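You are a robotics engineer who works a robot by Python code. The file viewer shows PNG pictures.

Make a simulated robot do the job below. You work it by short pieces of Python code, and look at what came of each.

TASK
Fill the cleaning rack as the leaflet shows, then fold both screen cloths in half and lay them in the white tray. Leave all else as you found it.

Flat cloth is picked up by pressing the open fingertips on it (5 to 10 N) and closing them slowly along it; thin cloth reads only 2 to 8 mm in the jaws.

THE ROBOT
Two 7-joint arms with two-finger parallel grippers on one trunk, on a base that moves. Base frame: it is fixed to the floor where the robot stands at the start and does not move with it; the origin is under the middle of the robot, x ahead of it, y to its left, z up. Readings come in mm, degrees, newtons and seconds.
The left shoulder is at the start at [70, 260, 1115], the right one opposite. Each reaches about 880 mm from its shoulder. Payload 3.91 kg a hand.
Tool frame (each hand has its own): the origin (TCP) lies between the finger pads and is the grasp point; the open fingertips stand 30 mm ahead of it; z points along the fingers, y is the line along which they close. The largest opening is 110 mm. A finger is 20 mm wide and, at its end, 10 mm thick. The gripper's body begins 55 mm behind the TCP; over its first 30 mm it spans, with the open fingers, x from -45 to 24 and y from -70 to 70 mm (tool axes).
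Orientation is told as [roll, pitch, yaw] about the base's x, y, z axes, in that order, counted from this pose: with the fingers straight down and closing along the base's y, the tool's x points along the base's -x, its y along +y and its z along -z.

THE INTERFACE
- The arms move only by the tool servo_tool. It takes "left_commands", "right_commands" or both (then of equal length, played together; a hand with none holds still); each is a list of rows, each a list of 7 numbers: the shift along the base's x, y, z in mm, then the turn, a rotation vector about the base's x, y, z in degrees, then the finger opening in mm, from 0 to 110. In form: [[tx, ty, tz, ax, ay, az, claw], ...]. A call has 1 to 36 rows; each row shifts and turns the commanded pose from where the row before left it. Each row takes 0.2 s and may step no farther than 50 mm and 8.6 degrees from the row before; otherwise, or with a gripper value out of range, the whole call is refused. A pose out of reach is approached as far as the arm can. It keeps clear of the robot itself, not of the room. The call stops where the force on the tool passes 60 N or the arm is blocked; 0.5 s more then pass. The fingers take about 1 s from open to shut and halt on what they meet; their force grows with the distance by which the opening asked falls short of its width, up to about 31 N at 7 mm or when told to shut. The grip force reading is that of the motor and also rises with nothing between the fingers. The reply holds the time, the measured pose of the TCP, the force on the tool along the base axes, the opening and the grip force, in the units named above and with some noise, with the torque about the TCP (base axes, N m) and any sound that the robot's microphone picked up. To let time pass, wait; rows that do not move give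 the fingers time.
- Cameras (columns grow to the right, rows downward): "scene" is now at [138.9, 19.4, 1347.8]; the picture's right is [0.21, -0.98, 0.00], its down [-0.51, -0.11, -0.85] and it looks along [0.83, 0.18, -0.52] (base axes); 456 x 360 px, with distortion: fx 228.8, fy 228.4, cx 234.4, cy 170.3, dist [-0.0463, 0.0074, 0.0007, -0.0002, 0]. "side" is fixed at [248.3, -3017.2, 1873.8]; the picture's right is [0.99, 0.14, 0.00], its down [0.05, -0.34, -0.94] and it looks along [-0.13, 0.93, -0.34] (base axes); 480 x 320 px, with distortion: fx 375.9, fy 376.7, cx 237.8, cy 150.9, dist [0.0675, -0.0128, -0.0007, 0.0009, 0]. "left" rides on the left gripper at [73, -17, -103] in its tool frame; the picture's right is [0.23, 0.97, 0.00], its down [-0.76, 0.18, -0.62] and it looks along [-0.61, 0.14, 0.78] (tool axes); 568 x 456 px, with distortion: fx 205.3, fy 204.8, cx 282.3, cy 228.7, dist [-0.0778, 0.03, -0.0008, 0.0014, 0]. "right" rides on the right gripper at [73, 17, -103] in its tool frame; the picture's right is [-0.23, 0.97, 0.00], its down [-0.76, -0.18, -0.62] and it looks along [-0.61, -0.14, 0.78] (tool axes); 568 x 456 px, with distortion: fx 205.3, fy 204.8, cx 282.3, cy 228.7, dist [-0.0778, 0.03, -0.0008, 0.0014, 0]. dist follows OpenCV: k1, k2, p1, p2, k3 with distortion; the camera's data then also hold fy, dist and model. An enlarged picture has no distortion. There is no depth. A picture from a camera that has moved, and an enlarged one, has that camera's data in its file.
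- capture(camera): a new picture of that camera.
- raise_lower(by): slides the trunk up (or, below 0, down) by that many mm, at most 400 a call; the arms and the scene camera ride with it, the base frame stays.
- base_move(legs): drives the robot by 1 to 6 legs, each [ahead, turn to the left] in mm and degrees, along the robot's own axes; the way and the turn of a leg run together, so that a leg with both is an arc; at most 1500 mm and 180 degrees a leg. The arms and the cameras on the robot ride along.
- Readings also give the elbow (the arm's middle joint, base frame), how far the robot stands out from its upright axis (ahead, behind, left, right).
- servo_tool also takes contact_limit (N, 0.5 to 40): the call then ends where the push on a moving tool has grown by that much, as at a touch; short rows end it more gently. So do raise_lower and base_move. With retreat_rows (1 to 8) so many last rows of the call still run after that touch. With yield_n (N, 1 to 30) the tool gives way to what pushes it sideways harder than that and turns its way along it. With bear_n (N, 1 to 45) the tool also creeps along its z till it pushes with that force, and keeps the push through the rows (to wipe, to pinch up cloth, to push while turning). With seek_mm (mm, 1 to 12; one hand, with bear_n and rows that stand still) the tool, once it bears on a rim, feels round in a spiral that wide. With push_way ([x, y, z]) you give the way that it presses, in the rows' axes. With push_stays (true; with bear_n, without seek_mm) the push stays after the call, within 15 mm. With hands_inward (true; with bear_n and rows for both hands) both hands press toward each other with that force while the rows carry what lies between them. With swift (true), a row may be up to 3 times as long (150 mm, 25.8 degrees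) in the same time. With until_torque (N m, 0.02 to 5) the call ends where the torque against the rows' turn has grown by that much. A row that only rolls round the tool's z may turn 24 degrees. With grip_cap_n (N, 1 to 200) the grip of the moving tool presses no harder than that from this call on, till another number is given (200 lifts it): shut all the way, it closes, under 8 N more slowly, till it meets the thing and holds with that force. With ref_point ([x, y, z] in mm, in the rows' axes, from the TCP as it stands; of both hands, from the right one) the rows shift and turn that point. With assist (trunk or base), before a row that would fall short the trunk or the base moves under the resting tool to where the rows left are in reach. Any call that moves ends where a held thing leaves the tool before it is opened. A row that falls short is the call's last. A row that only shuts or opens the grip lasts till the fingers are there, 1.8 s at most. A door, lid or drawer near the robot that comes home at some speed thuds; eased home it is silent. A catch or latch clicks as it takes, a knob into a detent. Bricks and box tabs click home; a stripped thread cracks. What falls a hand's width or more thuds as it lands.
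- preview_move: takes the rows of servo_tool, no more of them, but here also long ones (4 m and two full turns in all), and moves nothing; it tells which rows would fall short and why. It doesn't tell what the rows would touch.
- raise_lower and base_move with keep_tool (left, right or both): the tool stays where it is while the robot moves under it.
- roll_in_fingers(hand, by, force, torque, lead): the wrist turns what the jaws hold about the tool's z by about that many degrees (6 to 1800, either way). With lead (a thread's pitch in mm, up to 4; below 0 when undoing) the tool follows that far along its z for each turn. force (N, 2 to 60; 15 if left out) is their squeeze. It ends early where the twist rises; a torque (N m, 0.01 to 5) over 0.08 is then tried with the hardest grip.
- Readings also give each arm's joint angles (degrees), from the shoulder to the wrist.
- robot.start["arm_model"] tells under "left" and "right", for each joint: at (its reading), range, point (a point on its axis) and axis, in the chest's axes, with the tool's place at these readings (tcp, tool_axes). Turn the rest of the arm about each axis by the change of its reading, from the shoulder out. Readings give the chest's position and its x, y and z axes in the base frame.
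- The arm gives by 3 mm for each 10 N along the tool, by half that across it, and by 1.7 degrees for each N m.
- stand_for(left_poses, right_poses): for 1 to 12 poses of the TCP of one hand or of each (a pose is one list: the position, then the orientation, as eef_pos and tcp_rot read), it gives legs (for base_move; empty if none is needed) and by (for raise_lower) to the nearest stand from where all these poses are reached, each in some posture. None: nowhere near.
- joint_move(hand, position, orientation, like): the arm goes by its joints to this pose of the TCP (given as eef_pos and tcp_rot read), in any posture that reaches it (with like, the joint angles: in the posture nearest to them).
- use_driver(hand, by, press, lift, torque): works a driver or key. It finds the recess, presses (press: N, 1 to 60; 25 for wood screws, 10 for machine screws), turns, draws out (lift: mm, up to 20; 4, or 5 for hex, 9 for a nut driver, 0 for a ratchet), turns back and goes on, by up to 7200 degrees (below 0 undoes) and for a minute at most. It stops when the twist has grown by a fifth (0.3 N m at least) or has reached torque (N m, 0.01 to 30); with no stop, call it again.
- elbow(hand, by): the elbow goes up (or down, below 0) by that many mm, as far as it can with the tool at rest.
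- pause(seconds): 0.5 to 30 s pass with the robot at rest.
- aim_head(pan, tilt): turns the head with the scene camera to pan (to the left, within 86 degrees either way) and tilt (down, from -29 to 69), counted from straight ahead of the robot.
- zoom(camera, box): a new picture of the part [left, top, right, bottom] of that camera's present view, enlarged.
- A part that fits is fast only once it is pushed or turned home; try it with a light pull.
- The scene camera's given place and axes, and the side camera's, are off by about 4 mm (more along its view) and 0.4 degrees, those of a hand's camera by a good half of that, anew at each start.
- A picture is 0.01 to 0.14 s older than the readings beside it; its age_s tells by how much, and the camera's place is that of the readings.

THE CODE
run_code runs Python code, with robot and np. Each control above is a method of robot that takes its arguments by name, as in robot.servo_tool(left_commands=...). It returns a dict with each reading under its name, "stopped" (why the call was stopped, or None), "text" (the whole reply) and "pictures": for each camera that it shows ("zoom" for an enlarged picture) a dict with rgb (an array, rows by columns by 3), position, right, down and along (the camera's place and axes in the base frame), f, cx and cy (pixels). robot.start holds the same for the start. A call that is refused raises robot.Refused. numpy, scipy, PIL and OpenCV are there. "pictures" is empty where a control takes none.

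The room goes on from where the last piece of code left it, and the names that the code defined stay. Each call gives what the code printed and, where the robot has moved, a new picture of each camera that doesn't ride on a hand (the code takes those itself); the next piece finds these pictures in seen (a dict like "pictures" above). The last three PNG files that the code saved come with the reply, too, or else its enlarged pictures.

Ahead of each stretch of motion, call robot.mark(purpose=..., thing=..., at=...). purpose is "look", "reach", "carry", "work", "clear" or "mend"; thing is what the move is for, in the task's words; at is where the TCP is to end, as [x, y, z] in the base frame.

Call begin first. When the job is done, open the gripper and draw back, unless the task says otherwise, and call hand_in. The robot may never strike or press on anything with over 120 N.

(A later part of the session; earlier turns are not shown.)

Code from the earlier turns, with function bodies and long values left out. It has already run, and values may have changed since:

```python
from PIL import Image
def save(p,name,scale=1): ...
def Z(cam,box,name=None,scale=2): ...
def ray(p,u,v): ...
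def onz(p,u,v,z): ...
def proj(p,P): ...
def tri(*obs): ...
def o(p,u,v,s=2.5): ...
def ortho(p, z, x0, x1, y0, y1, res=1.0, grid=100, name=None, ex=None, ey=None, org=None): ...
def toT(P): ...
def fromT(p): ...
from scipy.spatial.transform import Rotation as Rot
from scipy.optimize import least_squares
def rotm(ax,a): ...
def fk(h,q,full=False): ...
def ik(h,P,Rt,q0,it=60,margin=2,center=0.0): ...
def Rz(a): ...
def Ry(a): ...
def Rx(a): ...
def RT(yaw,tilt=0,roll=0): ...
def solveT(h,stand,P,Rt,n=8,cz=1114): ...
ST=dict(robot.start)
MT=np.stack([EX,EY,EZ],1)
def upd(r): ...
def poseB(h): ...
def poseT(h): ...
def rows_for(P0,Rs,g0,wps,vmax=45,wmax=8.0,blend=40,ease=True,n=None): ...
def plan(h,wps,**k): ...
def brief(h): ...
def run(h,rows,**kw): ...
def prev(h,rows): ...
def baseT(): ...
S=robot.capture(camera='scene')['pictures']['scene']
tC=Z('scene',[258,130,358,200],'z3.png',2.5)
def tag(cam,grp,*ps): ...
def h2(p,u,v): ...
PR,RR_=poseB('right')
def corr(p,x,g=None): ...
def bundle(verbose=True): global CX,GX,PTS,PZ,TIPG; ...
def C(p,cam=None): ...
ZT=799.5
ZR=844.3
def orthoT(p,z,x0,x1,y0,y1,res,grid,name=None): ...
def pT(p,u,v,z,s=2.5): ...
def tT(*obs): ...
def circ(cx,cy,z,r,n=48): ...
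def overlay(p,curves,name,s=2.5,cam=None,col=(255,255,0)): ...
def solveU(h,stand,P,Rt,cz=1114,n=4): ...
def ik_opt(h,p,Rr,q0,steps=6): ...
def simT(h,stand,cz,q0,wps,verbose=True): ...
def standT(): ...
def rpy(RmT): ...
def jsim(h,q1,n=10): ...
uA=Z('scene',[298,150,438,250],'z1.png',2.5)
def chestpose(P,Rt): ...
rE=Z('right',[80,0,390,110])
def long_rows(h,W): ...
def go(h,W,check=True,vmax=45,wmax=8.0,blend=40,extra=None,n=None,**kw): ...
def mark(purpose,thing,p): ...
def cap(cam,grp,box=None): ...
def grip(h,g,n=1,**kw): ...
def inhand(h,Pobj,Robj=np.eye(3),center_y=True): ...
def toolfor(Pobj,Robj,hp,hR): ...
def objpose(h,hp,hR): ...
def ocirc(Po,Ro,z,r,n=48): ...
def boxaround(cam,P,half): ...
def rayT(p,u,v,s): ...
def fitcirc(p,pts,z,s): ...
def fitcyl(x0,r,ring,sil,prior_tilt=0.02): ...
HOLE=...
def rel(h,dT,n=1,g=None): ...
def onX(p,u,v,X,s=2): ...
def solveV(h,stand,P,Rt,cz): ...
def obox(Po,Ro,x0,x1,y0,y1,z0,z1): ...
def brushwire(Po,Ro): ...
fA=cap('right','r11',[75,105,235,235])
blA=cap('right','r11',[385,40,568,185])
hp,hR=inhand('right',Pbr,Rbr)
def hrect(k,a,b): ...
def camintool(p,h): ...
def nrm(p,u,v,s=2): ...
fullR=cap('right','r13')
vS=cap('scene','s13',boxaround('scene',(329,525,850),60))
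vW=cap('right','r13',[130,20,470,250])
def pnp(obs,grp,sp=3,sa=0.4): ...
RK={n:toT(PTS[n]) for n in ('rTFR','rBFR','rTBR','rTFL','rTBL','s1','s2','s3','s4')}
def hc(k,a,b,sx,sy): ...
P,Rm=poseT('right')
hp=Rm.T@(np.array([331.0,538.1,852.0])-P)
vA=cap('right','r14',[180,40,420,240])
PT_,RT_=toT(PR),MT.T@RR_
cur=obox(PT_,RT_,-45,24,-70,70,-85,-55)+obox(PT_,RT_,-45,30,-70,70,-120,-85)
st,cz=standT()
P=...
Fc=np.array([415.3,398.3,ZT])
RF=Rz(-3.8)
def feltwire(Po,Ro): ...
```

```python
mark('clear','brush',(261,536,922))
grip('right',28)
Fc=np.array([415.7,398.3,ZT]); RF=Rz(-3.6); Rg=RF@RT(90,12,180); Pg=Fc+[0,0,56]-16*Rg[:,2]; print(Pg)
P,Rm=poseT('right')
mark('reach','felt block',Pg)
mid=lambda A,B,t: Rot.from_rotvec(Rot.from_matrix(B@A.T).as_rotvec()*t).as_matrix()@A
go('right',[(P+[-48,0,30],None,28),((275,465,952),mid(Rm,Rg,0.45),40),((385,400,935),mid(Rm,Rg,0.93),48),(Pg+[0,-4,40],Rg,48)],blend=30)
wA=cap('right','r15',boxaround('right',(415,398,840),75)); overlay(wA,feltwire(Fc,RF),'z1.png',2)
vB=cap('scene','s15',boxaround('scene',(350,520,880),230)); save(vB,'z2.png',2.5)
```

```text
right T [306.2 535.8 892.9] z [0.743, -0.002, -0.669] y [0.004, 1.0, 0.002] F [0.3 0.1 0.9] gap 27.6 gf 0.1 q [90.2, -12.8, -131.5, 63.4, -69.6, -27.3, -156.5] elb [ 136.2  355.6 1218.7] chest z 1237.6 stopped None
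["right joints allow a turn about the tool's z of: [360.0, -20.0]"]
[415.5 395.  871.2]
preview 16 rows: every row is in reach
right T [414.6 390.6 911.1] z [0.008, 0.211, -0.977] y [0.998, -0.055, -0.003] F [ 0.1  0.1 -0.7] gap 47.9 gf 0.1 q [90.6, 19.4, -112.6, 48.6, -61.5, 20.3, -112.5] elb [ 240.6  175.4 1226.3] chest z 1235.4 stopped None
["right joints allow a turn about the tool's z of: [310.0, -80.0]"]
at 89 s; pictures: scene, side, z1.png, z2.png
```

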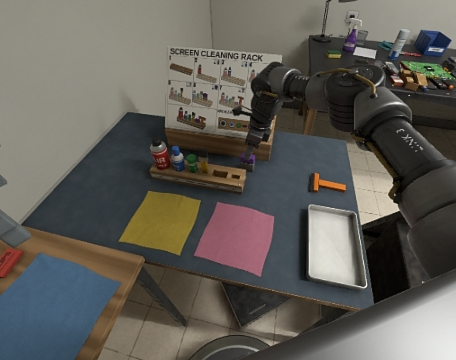

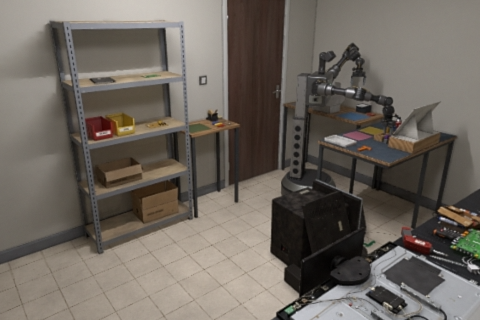

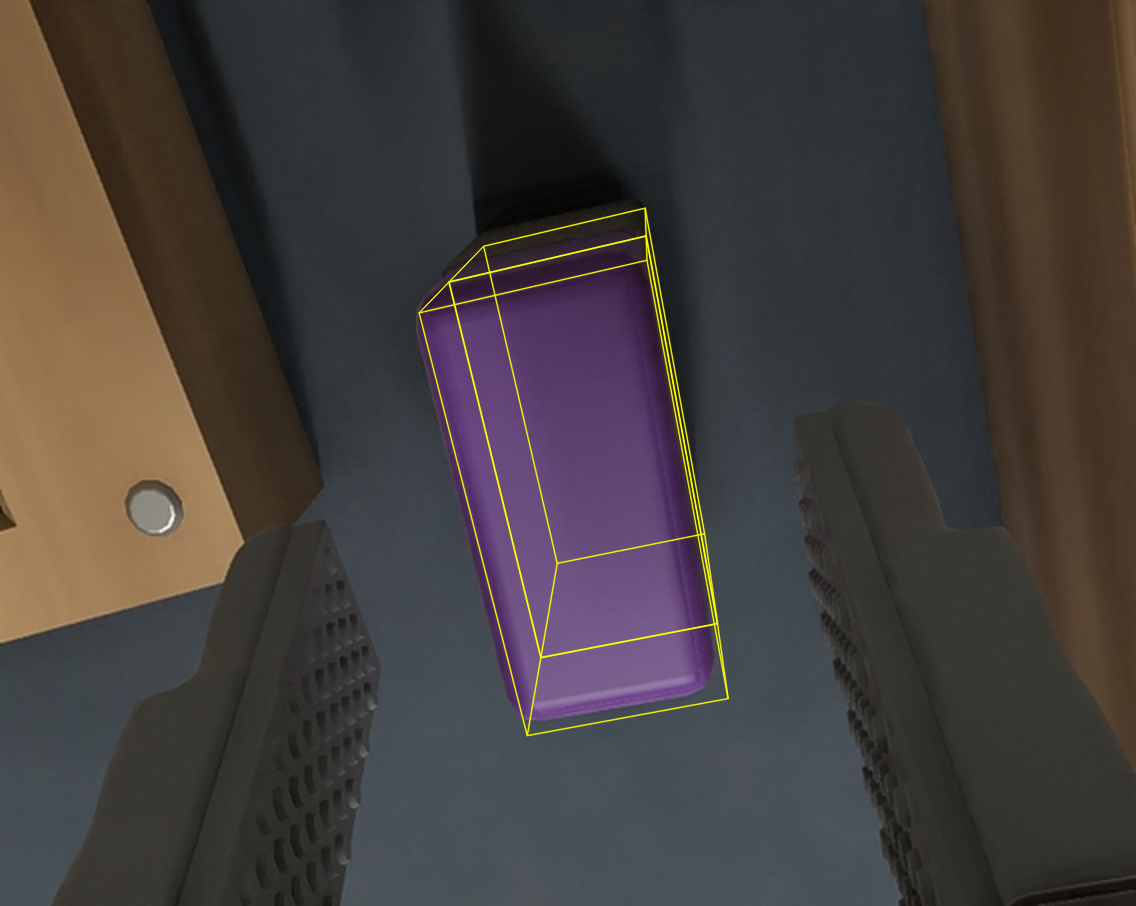

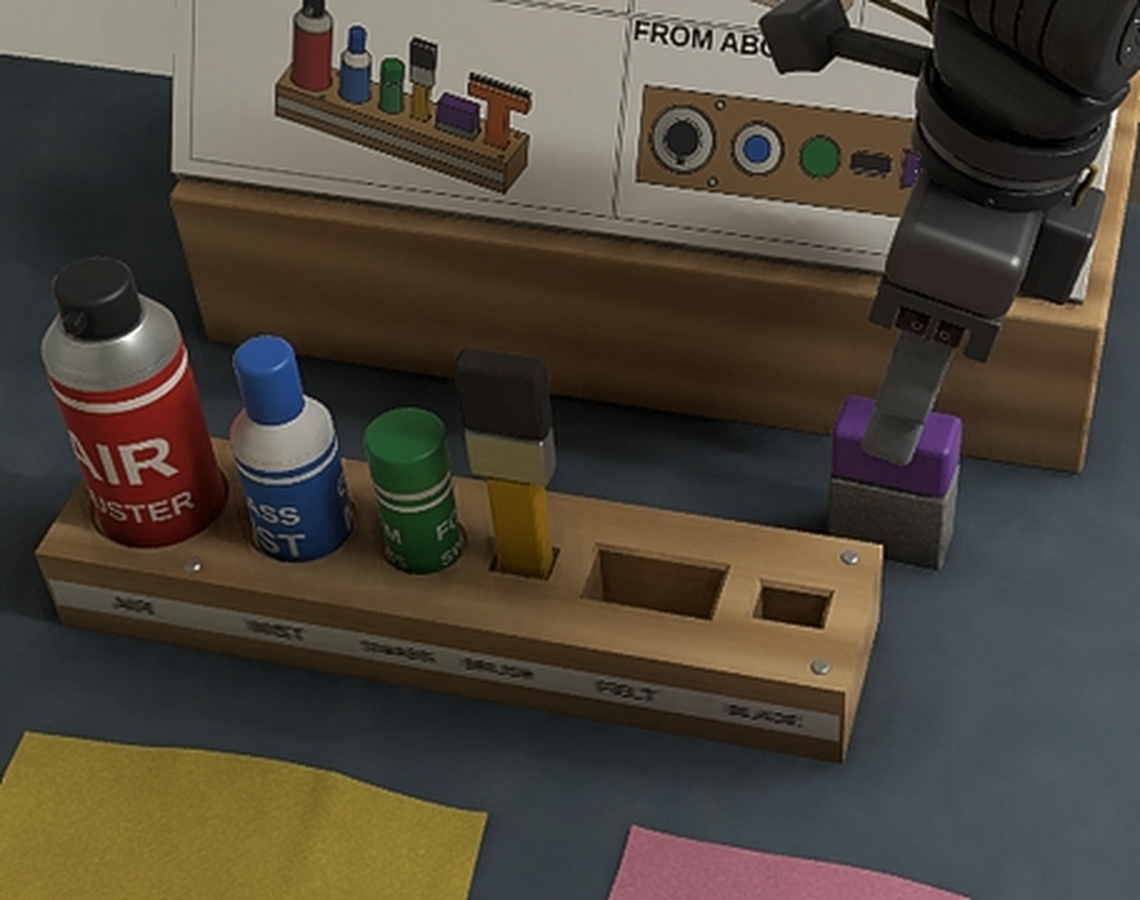

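```python
Fc=np.array([415.4,399.0,ZT]); Pg=Fc+[0,0,56]-16*Rg[:,2]
go('right',[(Pg,Rg,44)],vmax=20,check=False)
grip('right',15)
hp,hR=inhand('right',Fc,RF); print(hp,np.round(hR,3).tolist()); hp[1]=0
hR=Rg.T@RF
Pp,Rp=toolfor((*HOLE['felt'],ZR+8),np.eye(3),hp,hR); print(Pp)
P,Rm=poseT('right')
if 20<ST['right_finger_gap']<28:
    mark('carry','felt block',Pp-[0,0,40])
    go('right',[(P+[-2,0,66],None),(Pp+[12,-16,16],Rp),(Pp,Rp)],vmax=25,blend=24,extra=[[0,0,0,0,0,0,15]])
    Po,Ro=objpose('right',hp,hR); print(Po,np.round(Ro,3).tolist())
    vA=cap('right','r16',boxaround('right',(*HOLE['felt'],ZR+10),70)); vB=cap('scene','s16',boxaround('scene',(*HOLE['felt'],ZR+20),90))
    cur=feltwire(Po,Ro)+hrect('felt',15.7,28.7)+hrect('blade',10.7,15.5)
    overlay(vA,cur,'z1.png',2); overlay(vB,cur,'z2.png',2.5); save(vB,'z3.png',2.5)
```

```text
right T [416.  396.2 871.7] z [0.015, 0.211, -0.977] y [0.997, -0.071, 0.0] F [-0.5  0.2  0.1] gap 44.2 gf 0.1 q [86.4, 16.6, -114.1, 43.0, -58.1, 20.8, -113.1] elb [ 232.2  191.7 1202.1] chest z 1235.4 stopped None
["right joints allow a turn about the tool's z of: [330.0, -80.0]"]
right T [416.3 396.3 871.3] z [0.015, 0.211, -0.977] y [0.997, -0.071, 0.0] F [-1.  -0.1 -0.7] gap 25.1 gf 30.9 q [86.3, 16.5, -114.2, 42.8, -58.1, 20.9, -113.2] elb [ 229.4  193.6 1201.1] chest z 1235.3 stopped None
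["right joints allow a turn about the tool's z of: [330.0, -80.0]"]
[-12.6  -1.1  70.7] [[0.009, 0.977, 0.211], [1.0, -0.009, 0.0], [0.002, 0.211, -0.977]]
[329.4 479.9 924.1]
preview 10 rows: every row is in reach
right T [329.7 479.  924.8] z [0.0, 0.203, -0.979] y [1.0, -0.002, 0.0] F [ 0.2 -0.4  0.1] gap 25.1 gf 30.8 q [91.5, 13.1, -107.4, 60.3, -64.1, 11.9, -100.2] elb [ 227.   218.3 1235.8] chest z 1235.4 stopped None
["right joints allow a turn about the tool's z of: [290.0, -90.0]"]
[329.7 481.  853. ] [[1.0, 0.002, 0.0], [-0.002, 1.0, 0.005], [-0.0, -0.005, 1.0]]
at 93 s; pictures: scene, side, z1.png, z2.png, z3.png
```

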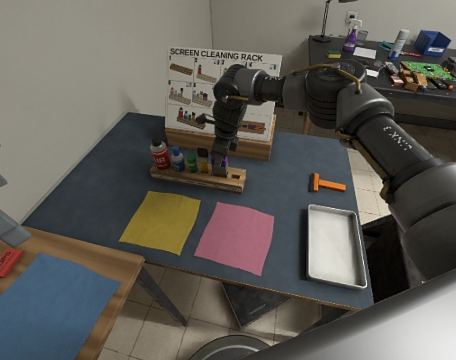

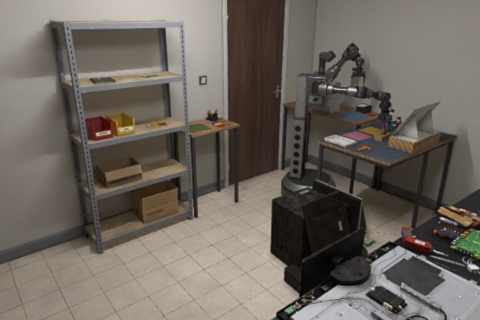

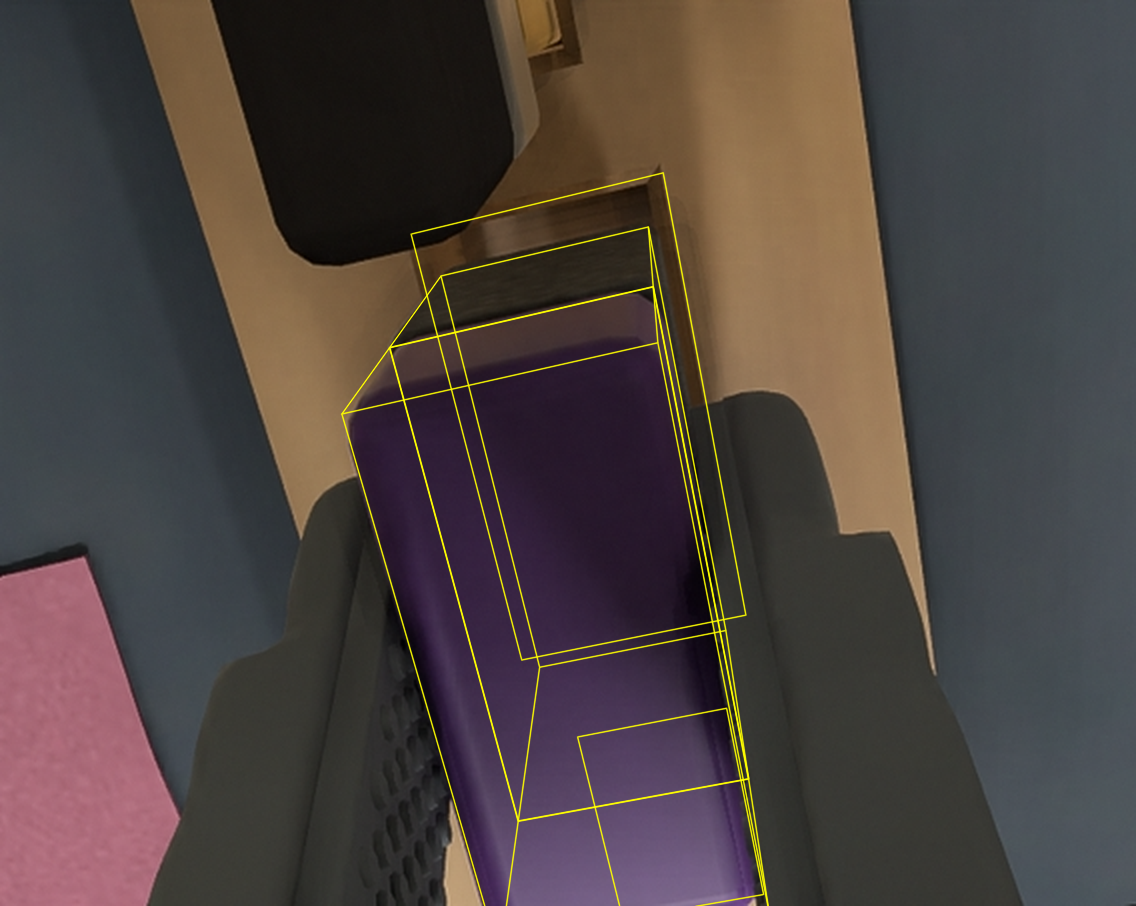

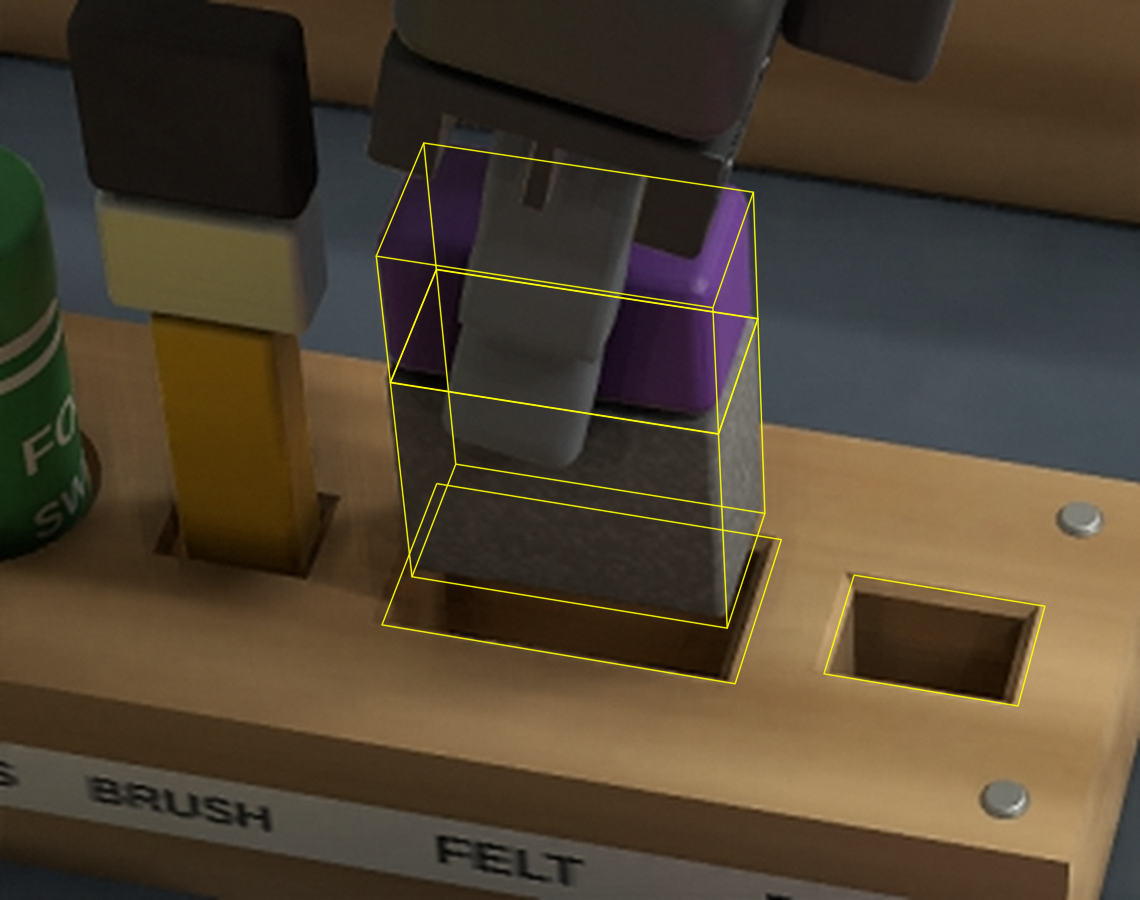

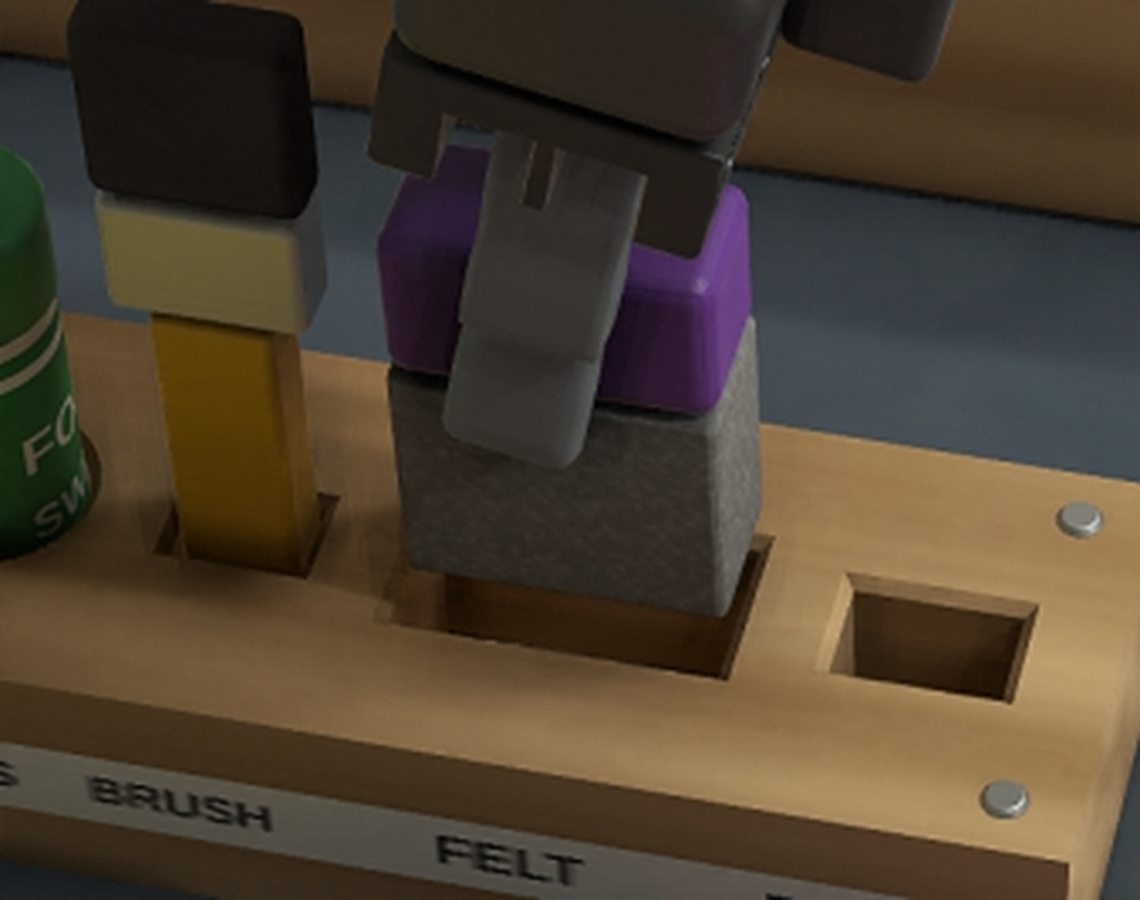

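```python
run('right',rel('right',(-0.6,1.6,-5),1)+rel('right',(0,0,-40),9),contact_limit=6)
print(objpose('right',hp,hR)[0])
st,cz=standT()
for th in (45,38,30,22):
    for k,(P,Rt) in dict(g=((395,125,829),RT(-93.5,th)),pre=((395,135,875),RT(-93.5,th)),p=((305,425,905),RT(0,90-th,180)),up=((305,425,950),RT(0,90-th,180))).items():
        b=solveV('right',st,P,Rt,cz); print(th,k,None if b is None else (round(b[0]),b[1].round()))
```

```text
right T [328.1 481.6 883.3] z [-0.001, 0.203, -0.979] y [1.0, -0.001, -0.002] F [0.8 0.5 1.3] gap 25.1 gf 31.0 q [87.5, 11.7, -108.8, 56.9, -60.7, 11.0, -101.8] elb [ 219.   226.2 1211.4] chest z 1235.3 stopped stopped in row 10 (right hand): the force on the tool changed by as much as was asked; the commanded pose now lies on the row's line, as far along as the tool got
["right joints allow a turn about the tool's z of: [290.0, -90.0]", "stopped in row 10 (right hand): the force on the tool changed by as much as was asked; the commanded pose now lies on the row's line, as far along as the tool got"]
[328.  483.6 811.5]
45 g None
45 pre None
45 p (11, array([  97.,    2., -132.,   93.,  -73.,  -33.,   36.]))
45 up (12, array([ 104.,    1., -133.,   97.,  -72.,  -28.,   38.]))
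38 g (2, array([  81.,   16., -140.,   39.,  -82.,   14., -123.]))
38 pre (1, array([  89.,   17., -143.,   49.,  -83.,   18., -118.]))
38 p (7, array([  96.,   -3., -136.,   92.,  -77.,  -38.,   44.]))
38 up (8, array([ 103.,   -3., -137.,   98.,  -76.,  -33.,   46.]))
30 g (7, array([  86.,   24., -135.,   52.,  -77.,   11., -117.]))
30 pre (5, array([  92.,   24., -138.,   58.,  -79.,   14., -115.]))
30 p (2, array([  94.,   -8., -142.,   91.,  -82.,  -41.,   54.]))
30 up (2, array([ 101.,   -9., -142.,   97.,  -82.,  -36.,   56.]))
22 g (12, array([  88.,   31., -131.,   60.,  -72.,    9., -116.]))
22 pre (9, array([  94.,   31., -133.,   65.,  -75.,   12., -114.]))
22 p None
22 up None
at 96 s; pictures: scene, side
```

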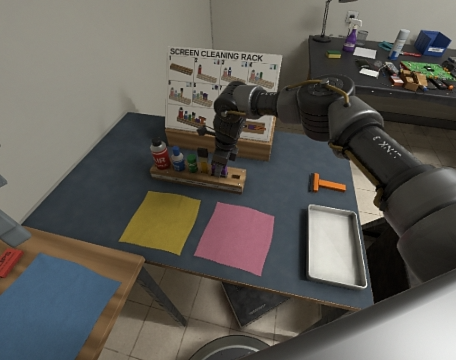

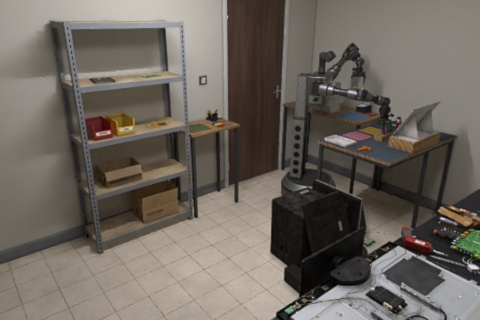

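```python
for cz2 in (1235,1290,1340):
  for th in (42,38,34,30):
    o_=[]
    for k,(P,Rt) in dict(g=((395,125,829),RT(-93.5,th)),pre=((395,135,875),RT(-93.5,th)),p=((305,425,905),RT(0,90-th,180)),up=((305,425,950),RT(0,90-th,180))).items():
        b=solveV('right',st,P,Rt,cz2); o_.append(None if b is None else round(b[0]))
    print(cz2,th,o_)
im=np.hstack([orthoT(p,814,340,450,25,170,0.4,10) for p in (tC,blA,rE)]); Image.fromarray(im).resize((int(im.shape[1]*1.3),int(im.shape[0]*1.3)),Image.LANCZOS).save('z1.png')
```

```text
1235 42 [1, None, 10, 10]
1235 38 [2, 1, 7, 8]
1235 34 [4, 3, 4, 5]
1235 30 [7, 5, 2, 2]
1290 42 [None, None, 10, 10]
1290 38 [None, 1, 8, 7]
1290 34 [6, 4, 5, 4]
1290 30 [9, 7, 19, 1]
1340 42 [None, None, 14, 11]
1340 38 [None, None, 14, 8]
1340 34 [None, 2, 23, 5]
1340 30 [None, 9, 27, 19]
at 96 s; pictures: z1.png
```

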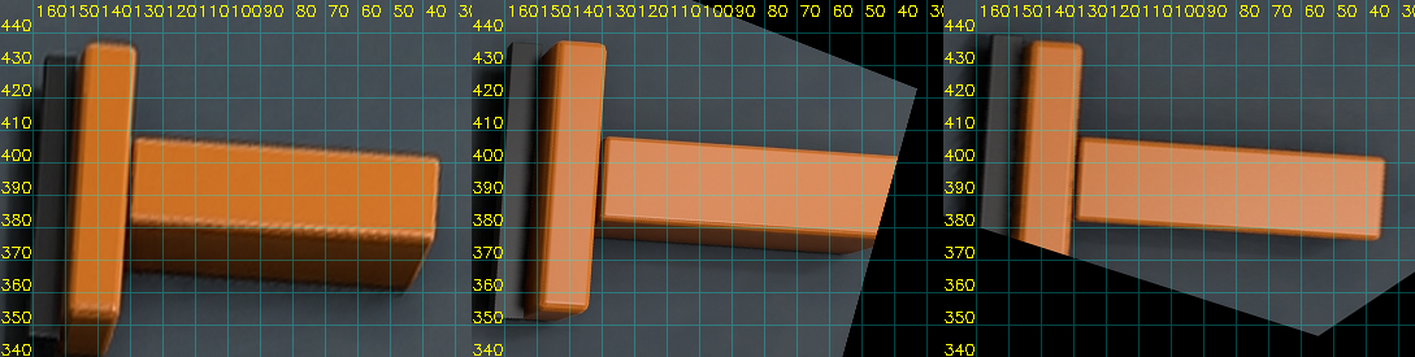

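```python
YB=-93.6; dB=np.array([np.cos(np.radians(YB)),np.sin(np.radians(YB)),0]); root=np.array([394.8,129.8,0])
Rg=RT(YB,34); corner=root+dB*15+[0,0,ZT+1.5]; Pg=corner-Rg@[10,0,30]; print(Pg)
Rbl=Rz(YB)@Ry(-90); Pbl=root+dB*95+[0,0,ZT+7.3]
def bladewire(Po,Ro): return obox(Po,Ro,-7.3,7.3,-13,13,0,95)+obox(Po,Ro,-7.5,7.5,-42.5,42.5,95,111)
hp_,hR_=Rg.T@(Pbl-Pg),Rg.T@Rbl
Rob=np.eye(3) if (np.eye(3)@hR_.T)[0,2]>0 else Rz(180)
Pp,Rp=toolfor((*HOLE['blade'],ZR+8),Rob,hp_,hR_); print(Pp,np.round(Rp,2).tolist())
P,Rm=poseT('right')
Wr=[(P+[0,-8,48],Rm,44),((375,260,925),mid(Rm,Rg,0.55),48),(Pg+[0.5,10,38],Rg,48)]
Wc=[(Pg+[0,5,50],Rg),((370,220,935),mid(Rg,Rp,0.4)),(Pp+[5,-60,18],mid(Rg,Rp,0.88)),(Pp,Rp)]
ok=prev('right',long_rows('right',Wr+[(Pg,Rg)]+Wc+[(Pp-[0,0,42],Rp)]))
if ok:
    mark('clear','felt block',P+[0,-8,48]); grip('right',44)
    mark('reach','blade',Pg); go('right',Wr,blend=30)
    wA=cap('right','r17',boxaround('right',(392,100,807),90)); overlay(wA,bladewire(Pbl,Rbl),'z1.png',2)
    vB=cap('scene','s17',boxaround('scene',(392,110,830),130)); overlay(vB,bladewire(Pbl,Rbl),'z2.png',2)
```

```text
[394.4 123.3 831.5]
[304.7 425.  940.8] [[0.56, -0.0, 0.83], [-0.0, -1.0, -0.0], [0.83, -0.0, -0.56]]
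preview 9 rows: every row is in reach
right T [328.2 481.7 883. ] z [-0.001, 0.206, -0.979] y [1.0, 0.007, 0.0] F [0.3 0.3 0.5] gap 44.1 gf 0.1 q [87.5, 11.6, -109.0, 56.8, -60.6, 11.2, -102.3] elb [ 219.   226.2 1211.4] chest z 1235.3 stopped None
["right joints allow a turn about the tool's z of: [290.0, -90.0]"]
preview 10 rows: every row is in reach
right T [393.8 133.3 869.5] z [-0.034, -0.558, -0.829] y [0.998, -0.067, 0.004] F [-0.6 -0.1  0.8] gap 48.3 gf 0.1 q [90.1, 20.8, -140.7, 54.4, -79.8, 15.5, -114.9] elb [ 240.5  161.  1215.7] chest z 1239.3 stopped None
["right joints allow a turn about the tool's z of: [290.0, -60.0]"]
at 99 s; pictures: scene, side, z1.png, z2.png
```

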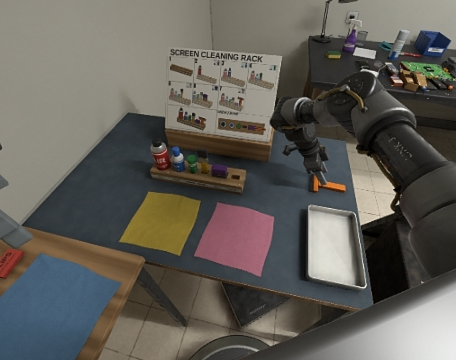

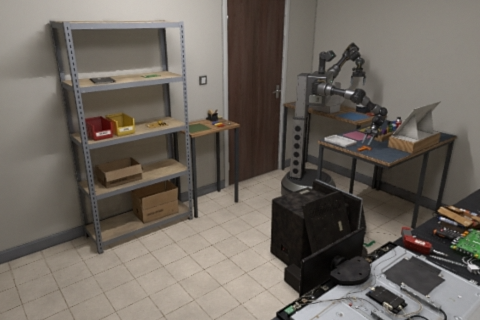

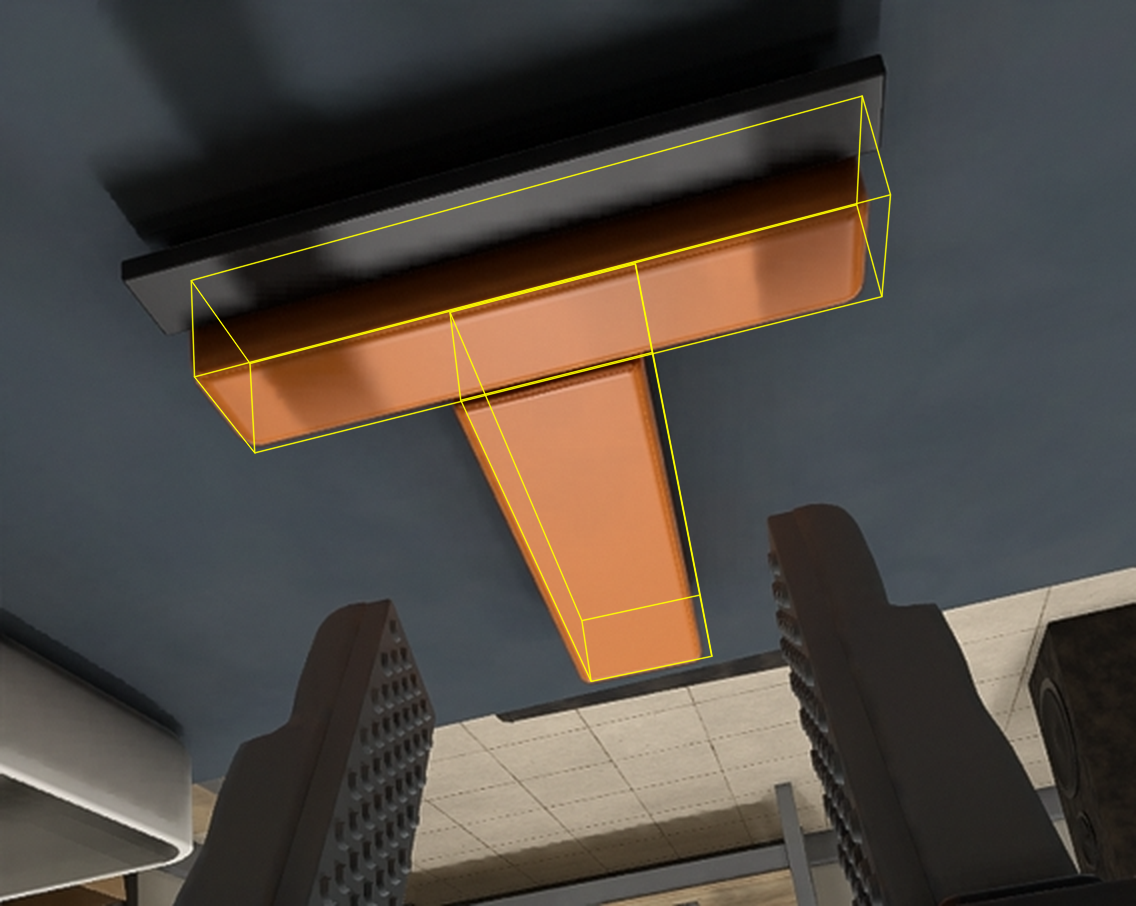

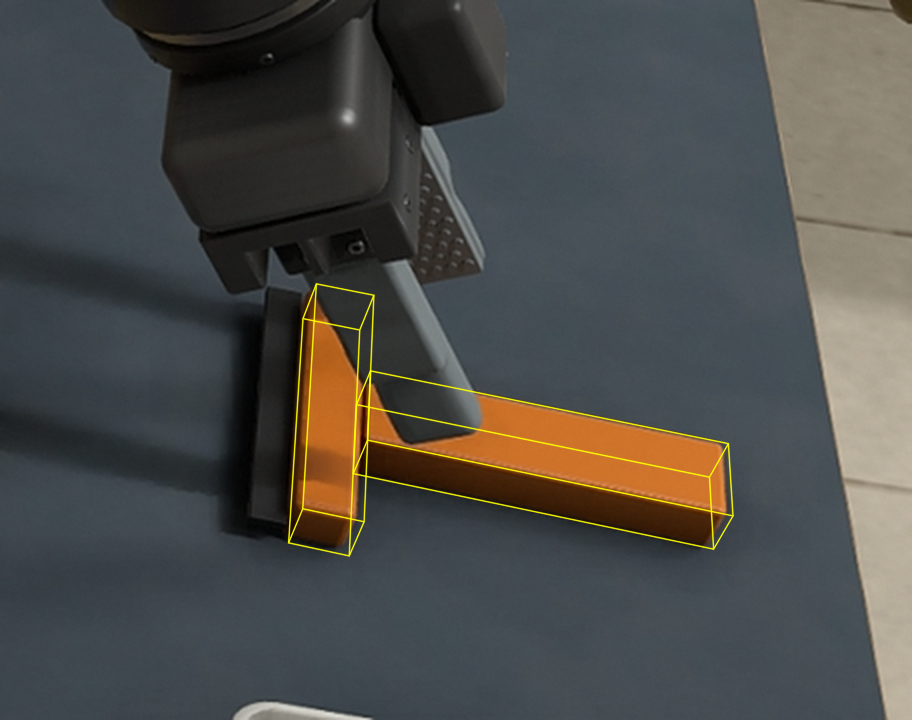

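```python
Pg=Pg+[-0.5,0,0]
go('right',[(Pg+[0,1,8],Rg,44)],vmax=25,check=False)
go('right',[(Pg,Rg,44)],vmax=5,check=False,contact_limit=4)
P,Rm=poseT('right'); print('corner',P+Rm@[10,0,30])
grip('right',16)
hp,hR=inhand('right',Pbl+[0,0.5,0],Rbl); print(hp); hp[1]=0; hR=Rg.T@Rbl
Pp,Rp=toolfor((*HOLE['blade'],ZR+8),Rob,hp,hR); print(Pp)
wB=cap('right','r18',[190,120,370,265])
if 22<ST['right_finger_gap']<28:
    mark('carry','blade',Pp-[0,0,40])
    Wc=[(Pg+[0,5,55],Rg),((370,220,940),mid(Rg,Rp,0.4)),(Pp+[5,-60,18],mid(Rg,Rp,0.88)),(Pp,Rp)]
    go('right',Wc,vmax=35,wmax=7,extra=[[0,0,0,0,0,0,16]]*2)
    Po,Ro=objpose('right',hp,hR); print(Po,np.round(Ro,3).tolist())
    vA=cap('right','r19',[190,120,370,265]); vB=cap('scene','s19',boxaround('scene',(*HOLE['blade'],ZR+40),110))
    cur=bladewire(Po,Ro)+hrect('blade',10.7,15.5)
    Image.fromarray(np.hstack([wB['rgb'],vA['rgb']]).astype(np.uint8)).save('z1.png'); overlay(vB,cur,'z2.png',2.5)
    vD=cap('side','d19',boxaround('side',(*HOLE['blade'],ZR+40),300)); overlay(vD,cur,'z3.png',2.5)
```

```text
right T [394.8 122.9 838.9] z [-0.032, -0.561, -0.827] y [0.998, -0.058, 0.001] F [ 0.5 -0.1  0.6] gap 44.3 gf 0.1 q [86.4, 20.3, -141.7, 50.8, -77.1, 15.3, -116.0] elb [ 238.7  160.1 1191.2] chest z 1239.2 stopped None
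["right joints allow a turn about the tool's z of: [290.0, -60.0]"]
right T [394.  124.9 831.6] z [-0.033, -0.555, -0.831] y [0.998, -0.062, 0.001] F [ 0.3 -0.  -0.1] gap 44.3 gf 0.0 q [85.3, 20.0, -141.7, 49.4, -76.5, 15.7, -116.2] elb [ 238.6  163.  1186.7] chest z 1239.3 stopped None
["right joints allow a turn about the tool's z of: [290.0, -60.0]"]
corner [393.6 116.6 801.1]
right T [394.2 125.1 831.5] z [-0.032, -0.557, -0.83] y [0.998, -0.06, 0.001] F [-0.4 -0.6  0.5] gap 25.1 gf 28.7 q [85.3, 19.9, -141.8, 49.3, -76.5, 15.8, -116.3] elb [ 238.6  163.  1186.7] chest z 1239.2 stopped None
["right joints allow a turn about the tool's z of: [290.0, -60.0]"]
[-60.7   0.   70.6]
[304.9 425.  942.1]
preview 22 rows: every row is in reach
right T [303.9 424.4 942.9] z [0.83, 0.005, -0.558] y [0.004, -1.0, -0.003] F [ 0.8  0.6 -0.4] gap 25.1 gf 29.7 q [100.3, -4.8, -137.8, 96.8, -80.7, -36.7, 50.6] elb [ 170.3  313.6 1280.6] chest z 1236.2 stopped None
["right joints allow a turn about the tool's z of: [120.0, -220.0]"]
[328.6 424.8 853.1] [[-1.0, 0.004, -0.002], [-0.004, -1.0, -0.003], [-0.002, -0.003, 1.0]]
at 107 s; pictures: scene, side, z1.png, z2.png, z3.png
```

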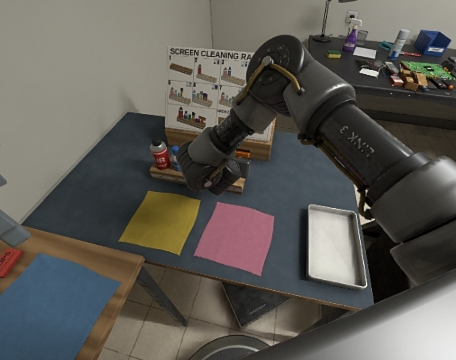

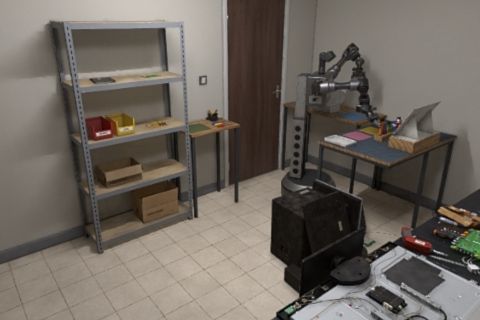

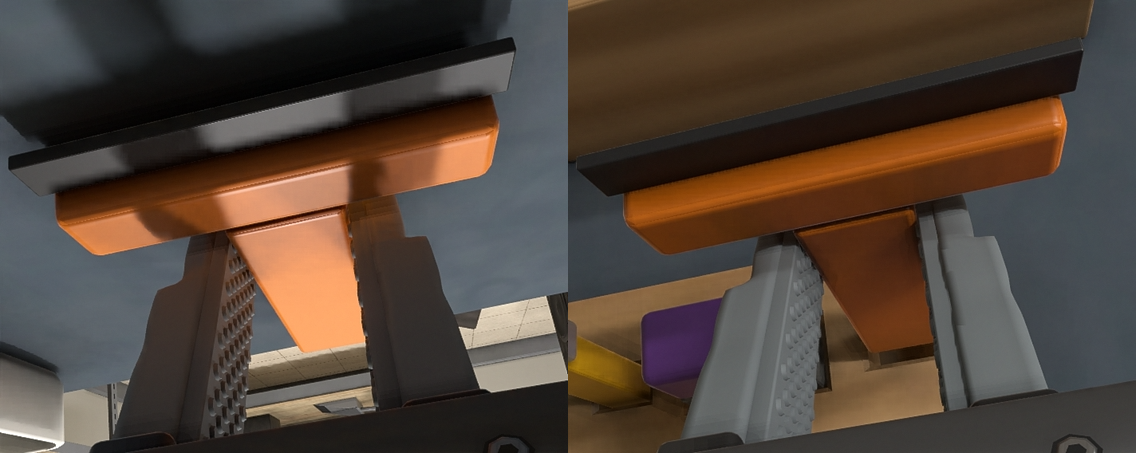

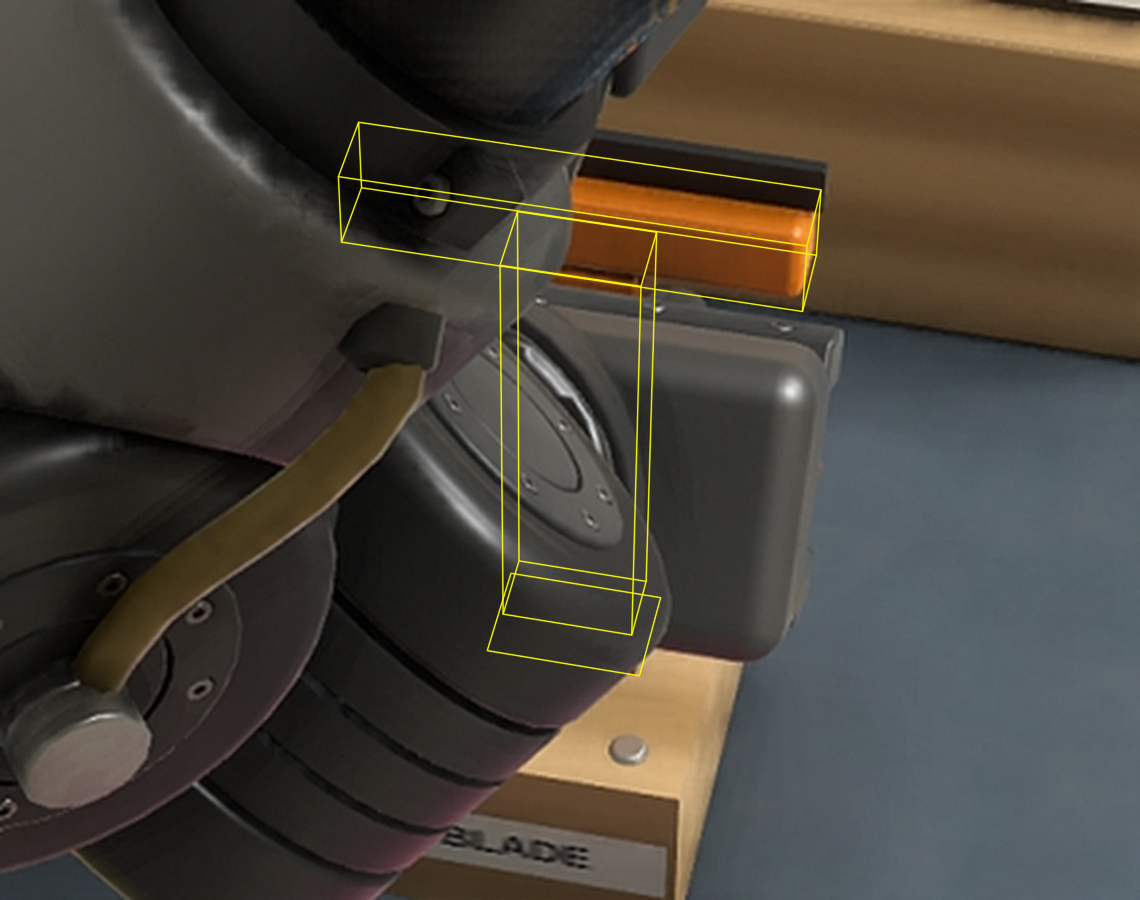

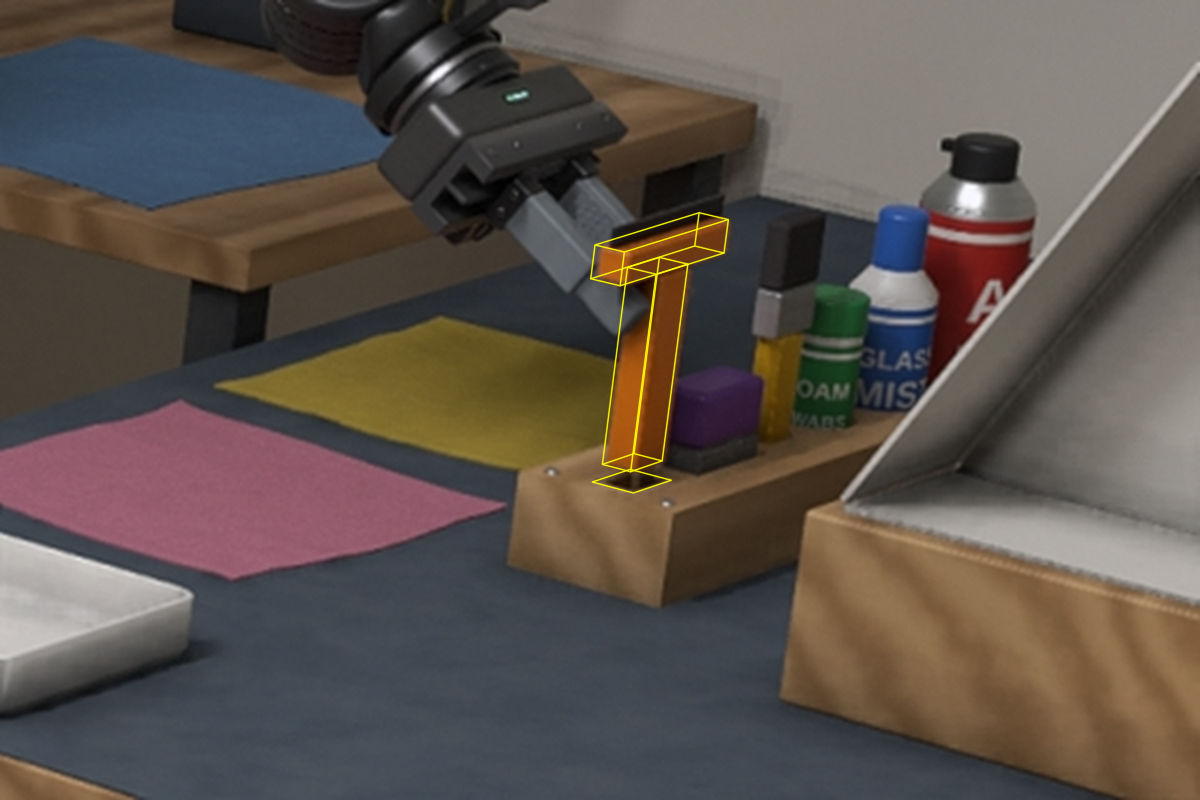

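```python
vE=cap('right','r19',[262,212,322,260]); overlay(vE,cur+hrect('felt',15.7,28.7),'z1.png',2); save(vE,'z2.png',2)
```

```text
at 107 s; pictures: z1.png, z2.png
```

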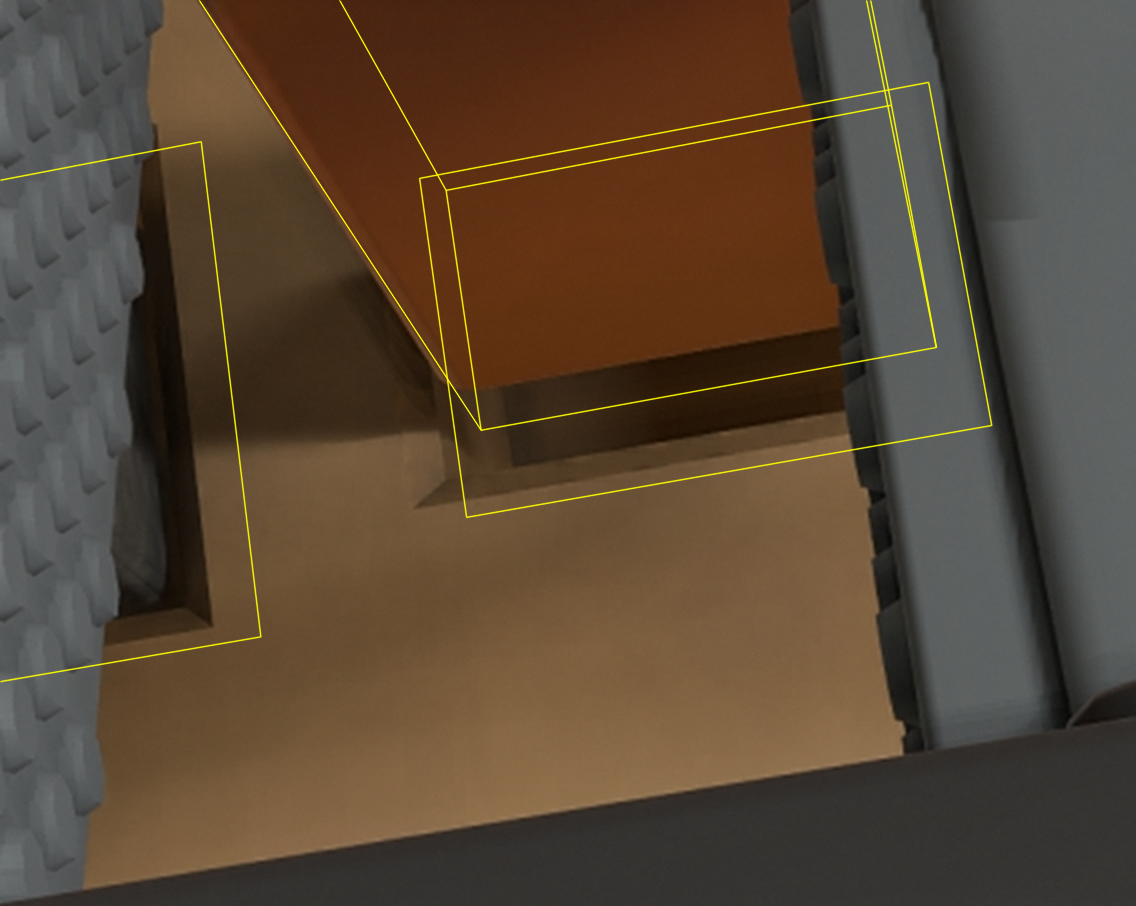

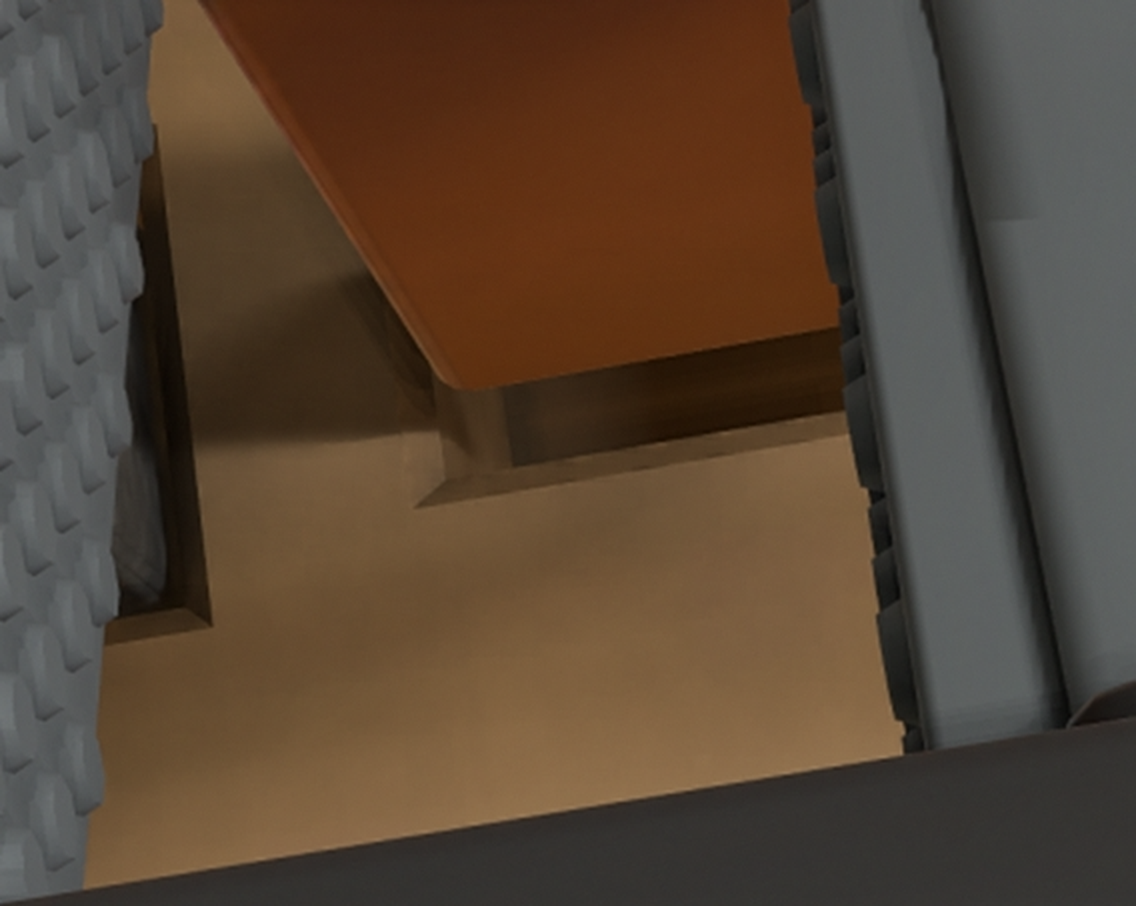

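```python
run('right',rel('right',(-0.3,2.0,-5),1)+rel('right',(0,0,-40),9),contact_limit=4)
print(objpose('right',hp,hR)[0])
vD=cap('side','d20',boxaround('side',(*HOLE['blade'],ZR+40),300)); save(vD,'z1.png',2.5)
```

```text
right T [304.1 426.5 901.8] z [0.83, 0.005, -0.558] y [0.005, -1.0, -0.001] F [0.2 0.8 0.9] gap 25.1 gf 29.6 q [94.8, -5.9, -139.7, 91.4, -78.8, -39.4, 49.2] elb [ 168.5  315.8 1240. ] chest z 1236.2 stopped stopped in row 10 (right hand): the force on the tool changed by as much as was asked; the commanded pose now lies on the row's line, as far along as the tool got
["right joints allow a turn about the tool's z of: [120.0, -220.0]", "stopped in row 10 (right hand): the force on the tool changed by as much as was asked; the commanded pose now lies on the row's line, as far along as the tool got"]
[328.8 426.7 812. ]
at 109 s; pictures: scene, side, z1.png
```

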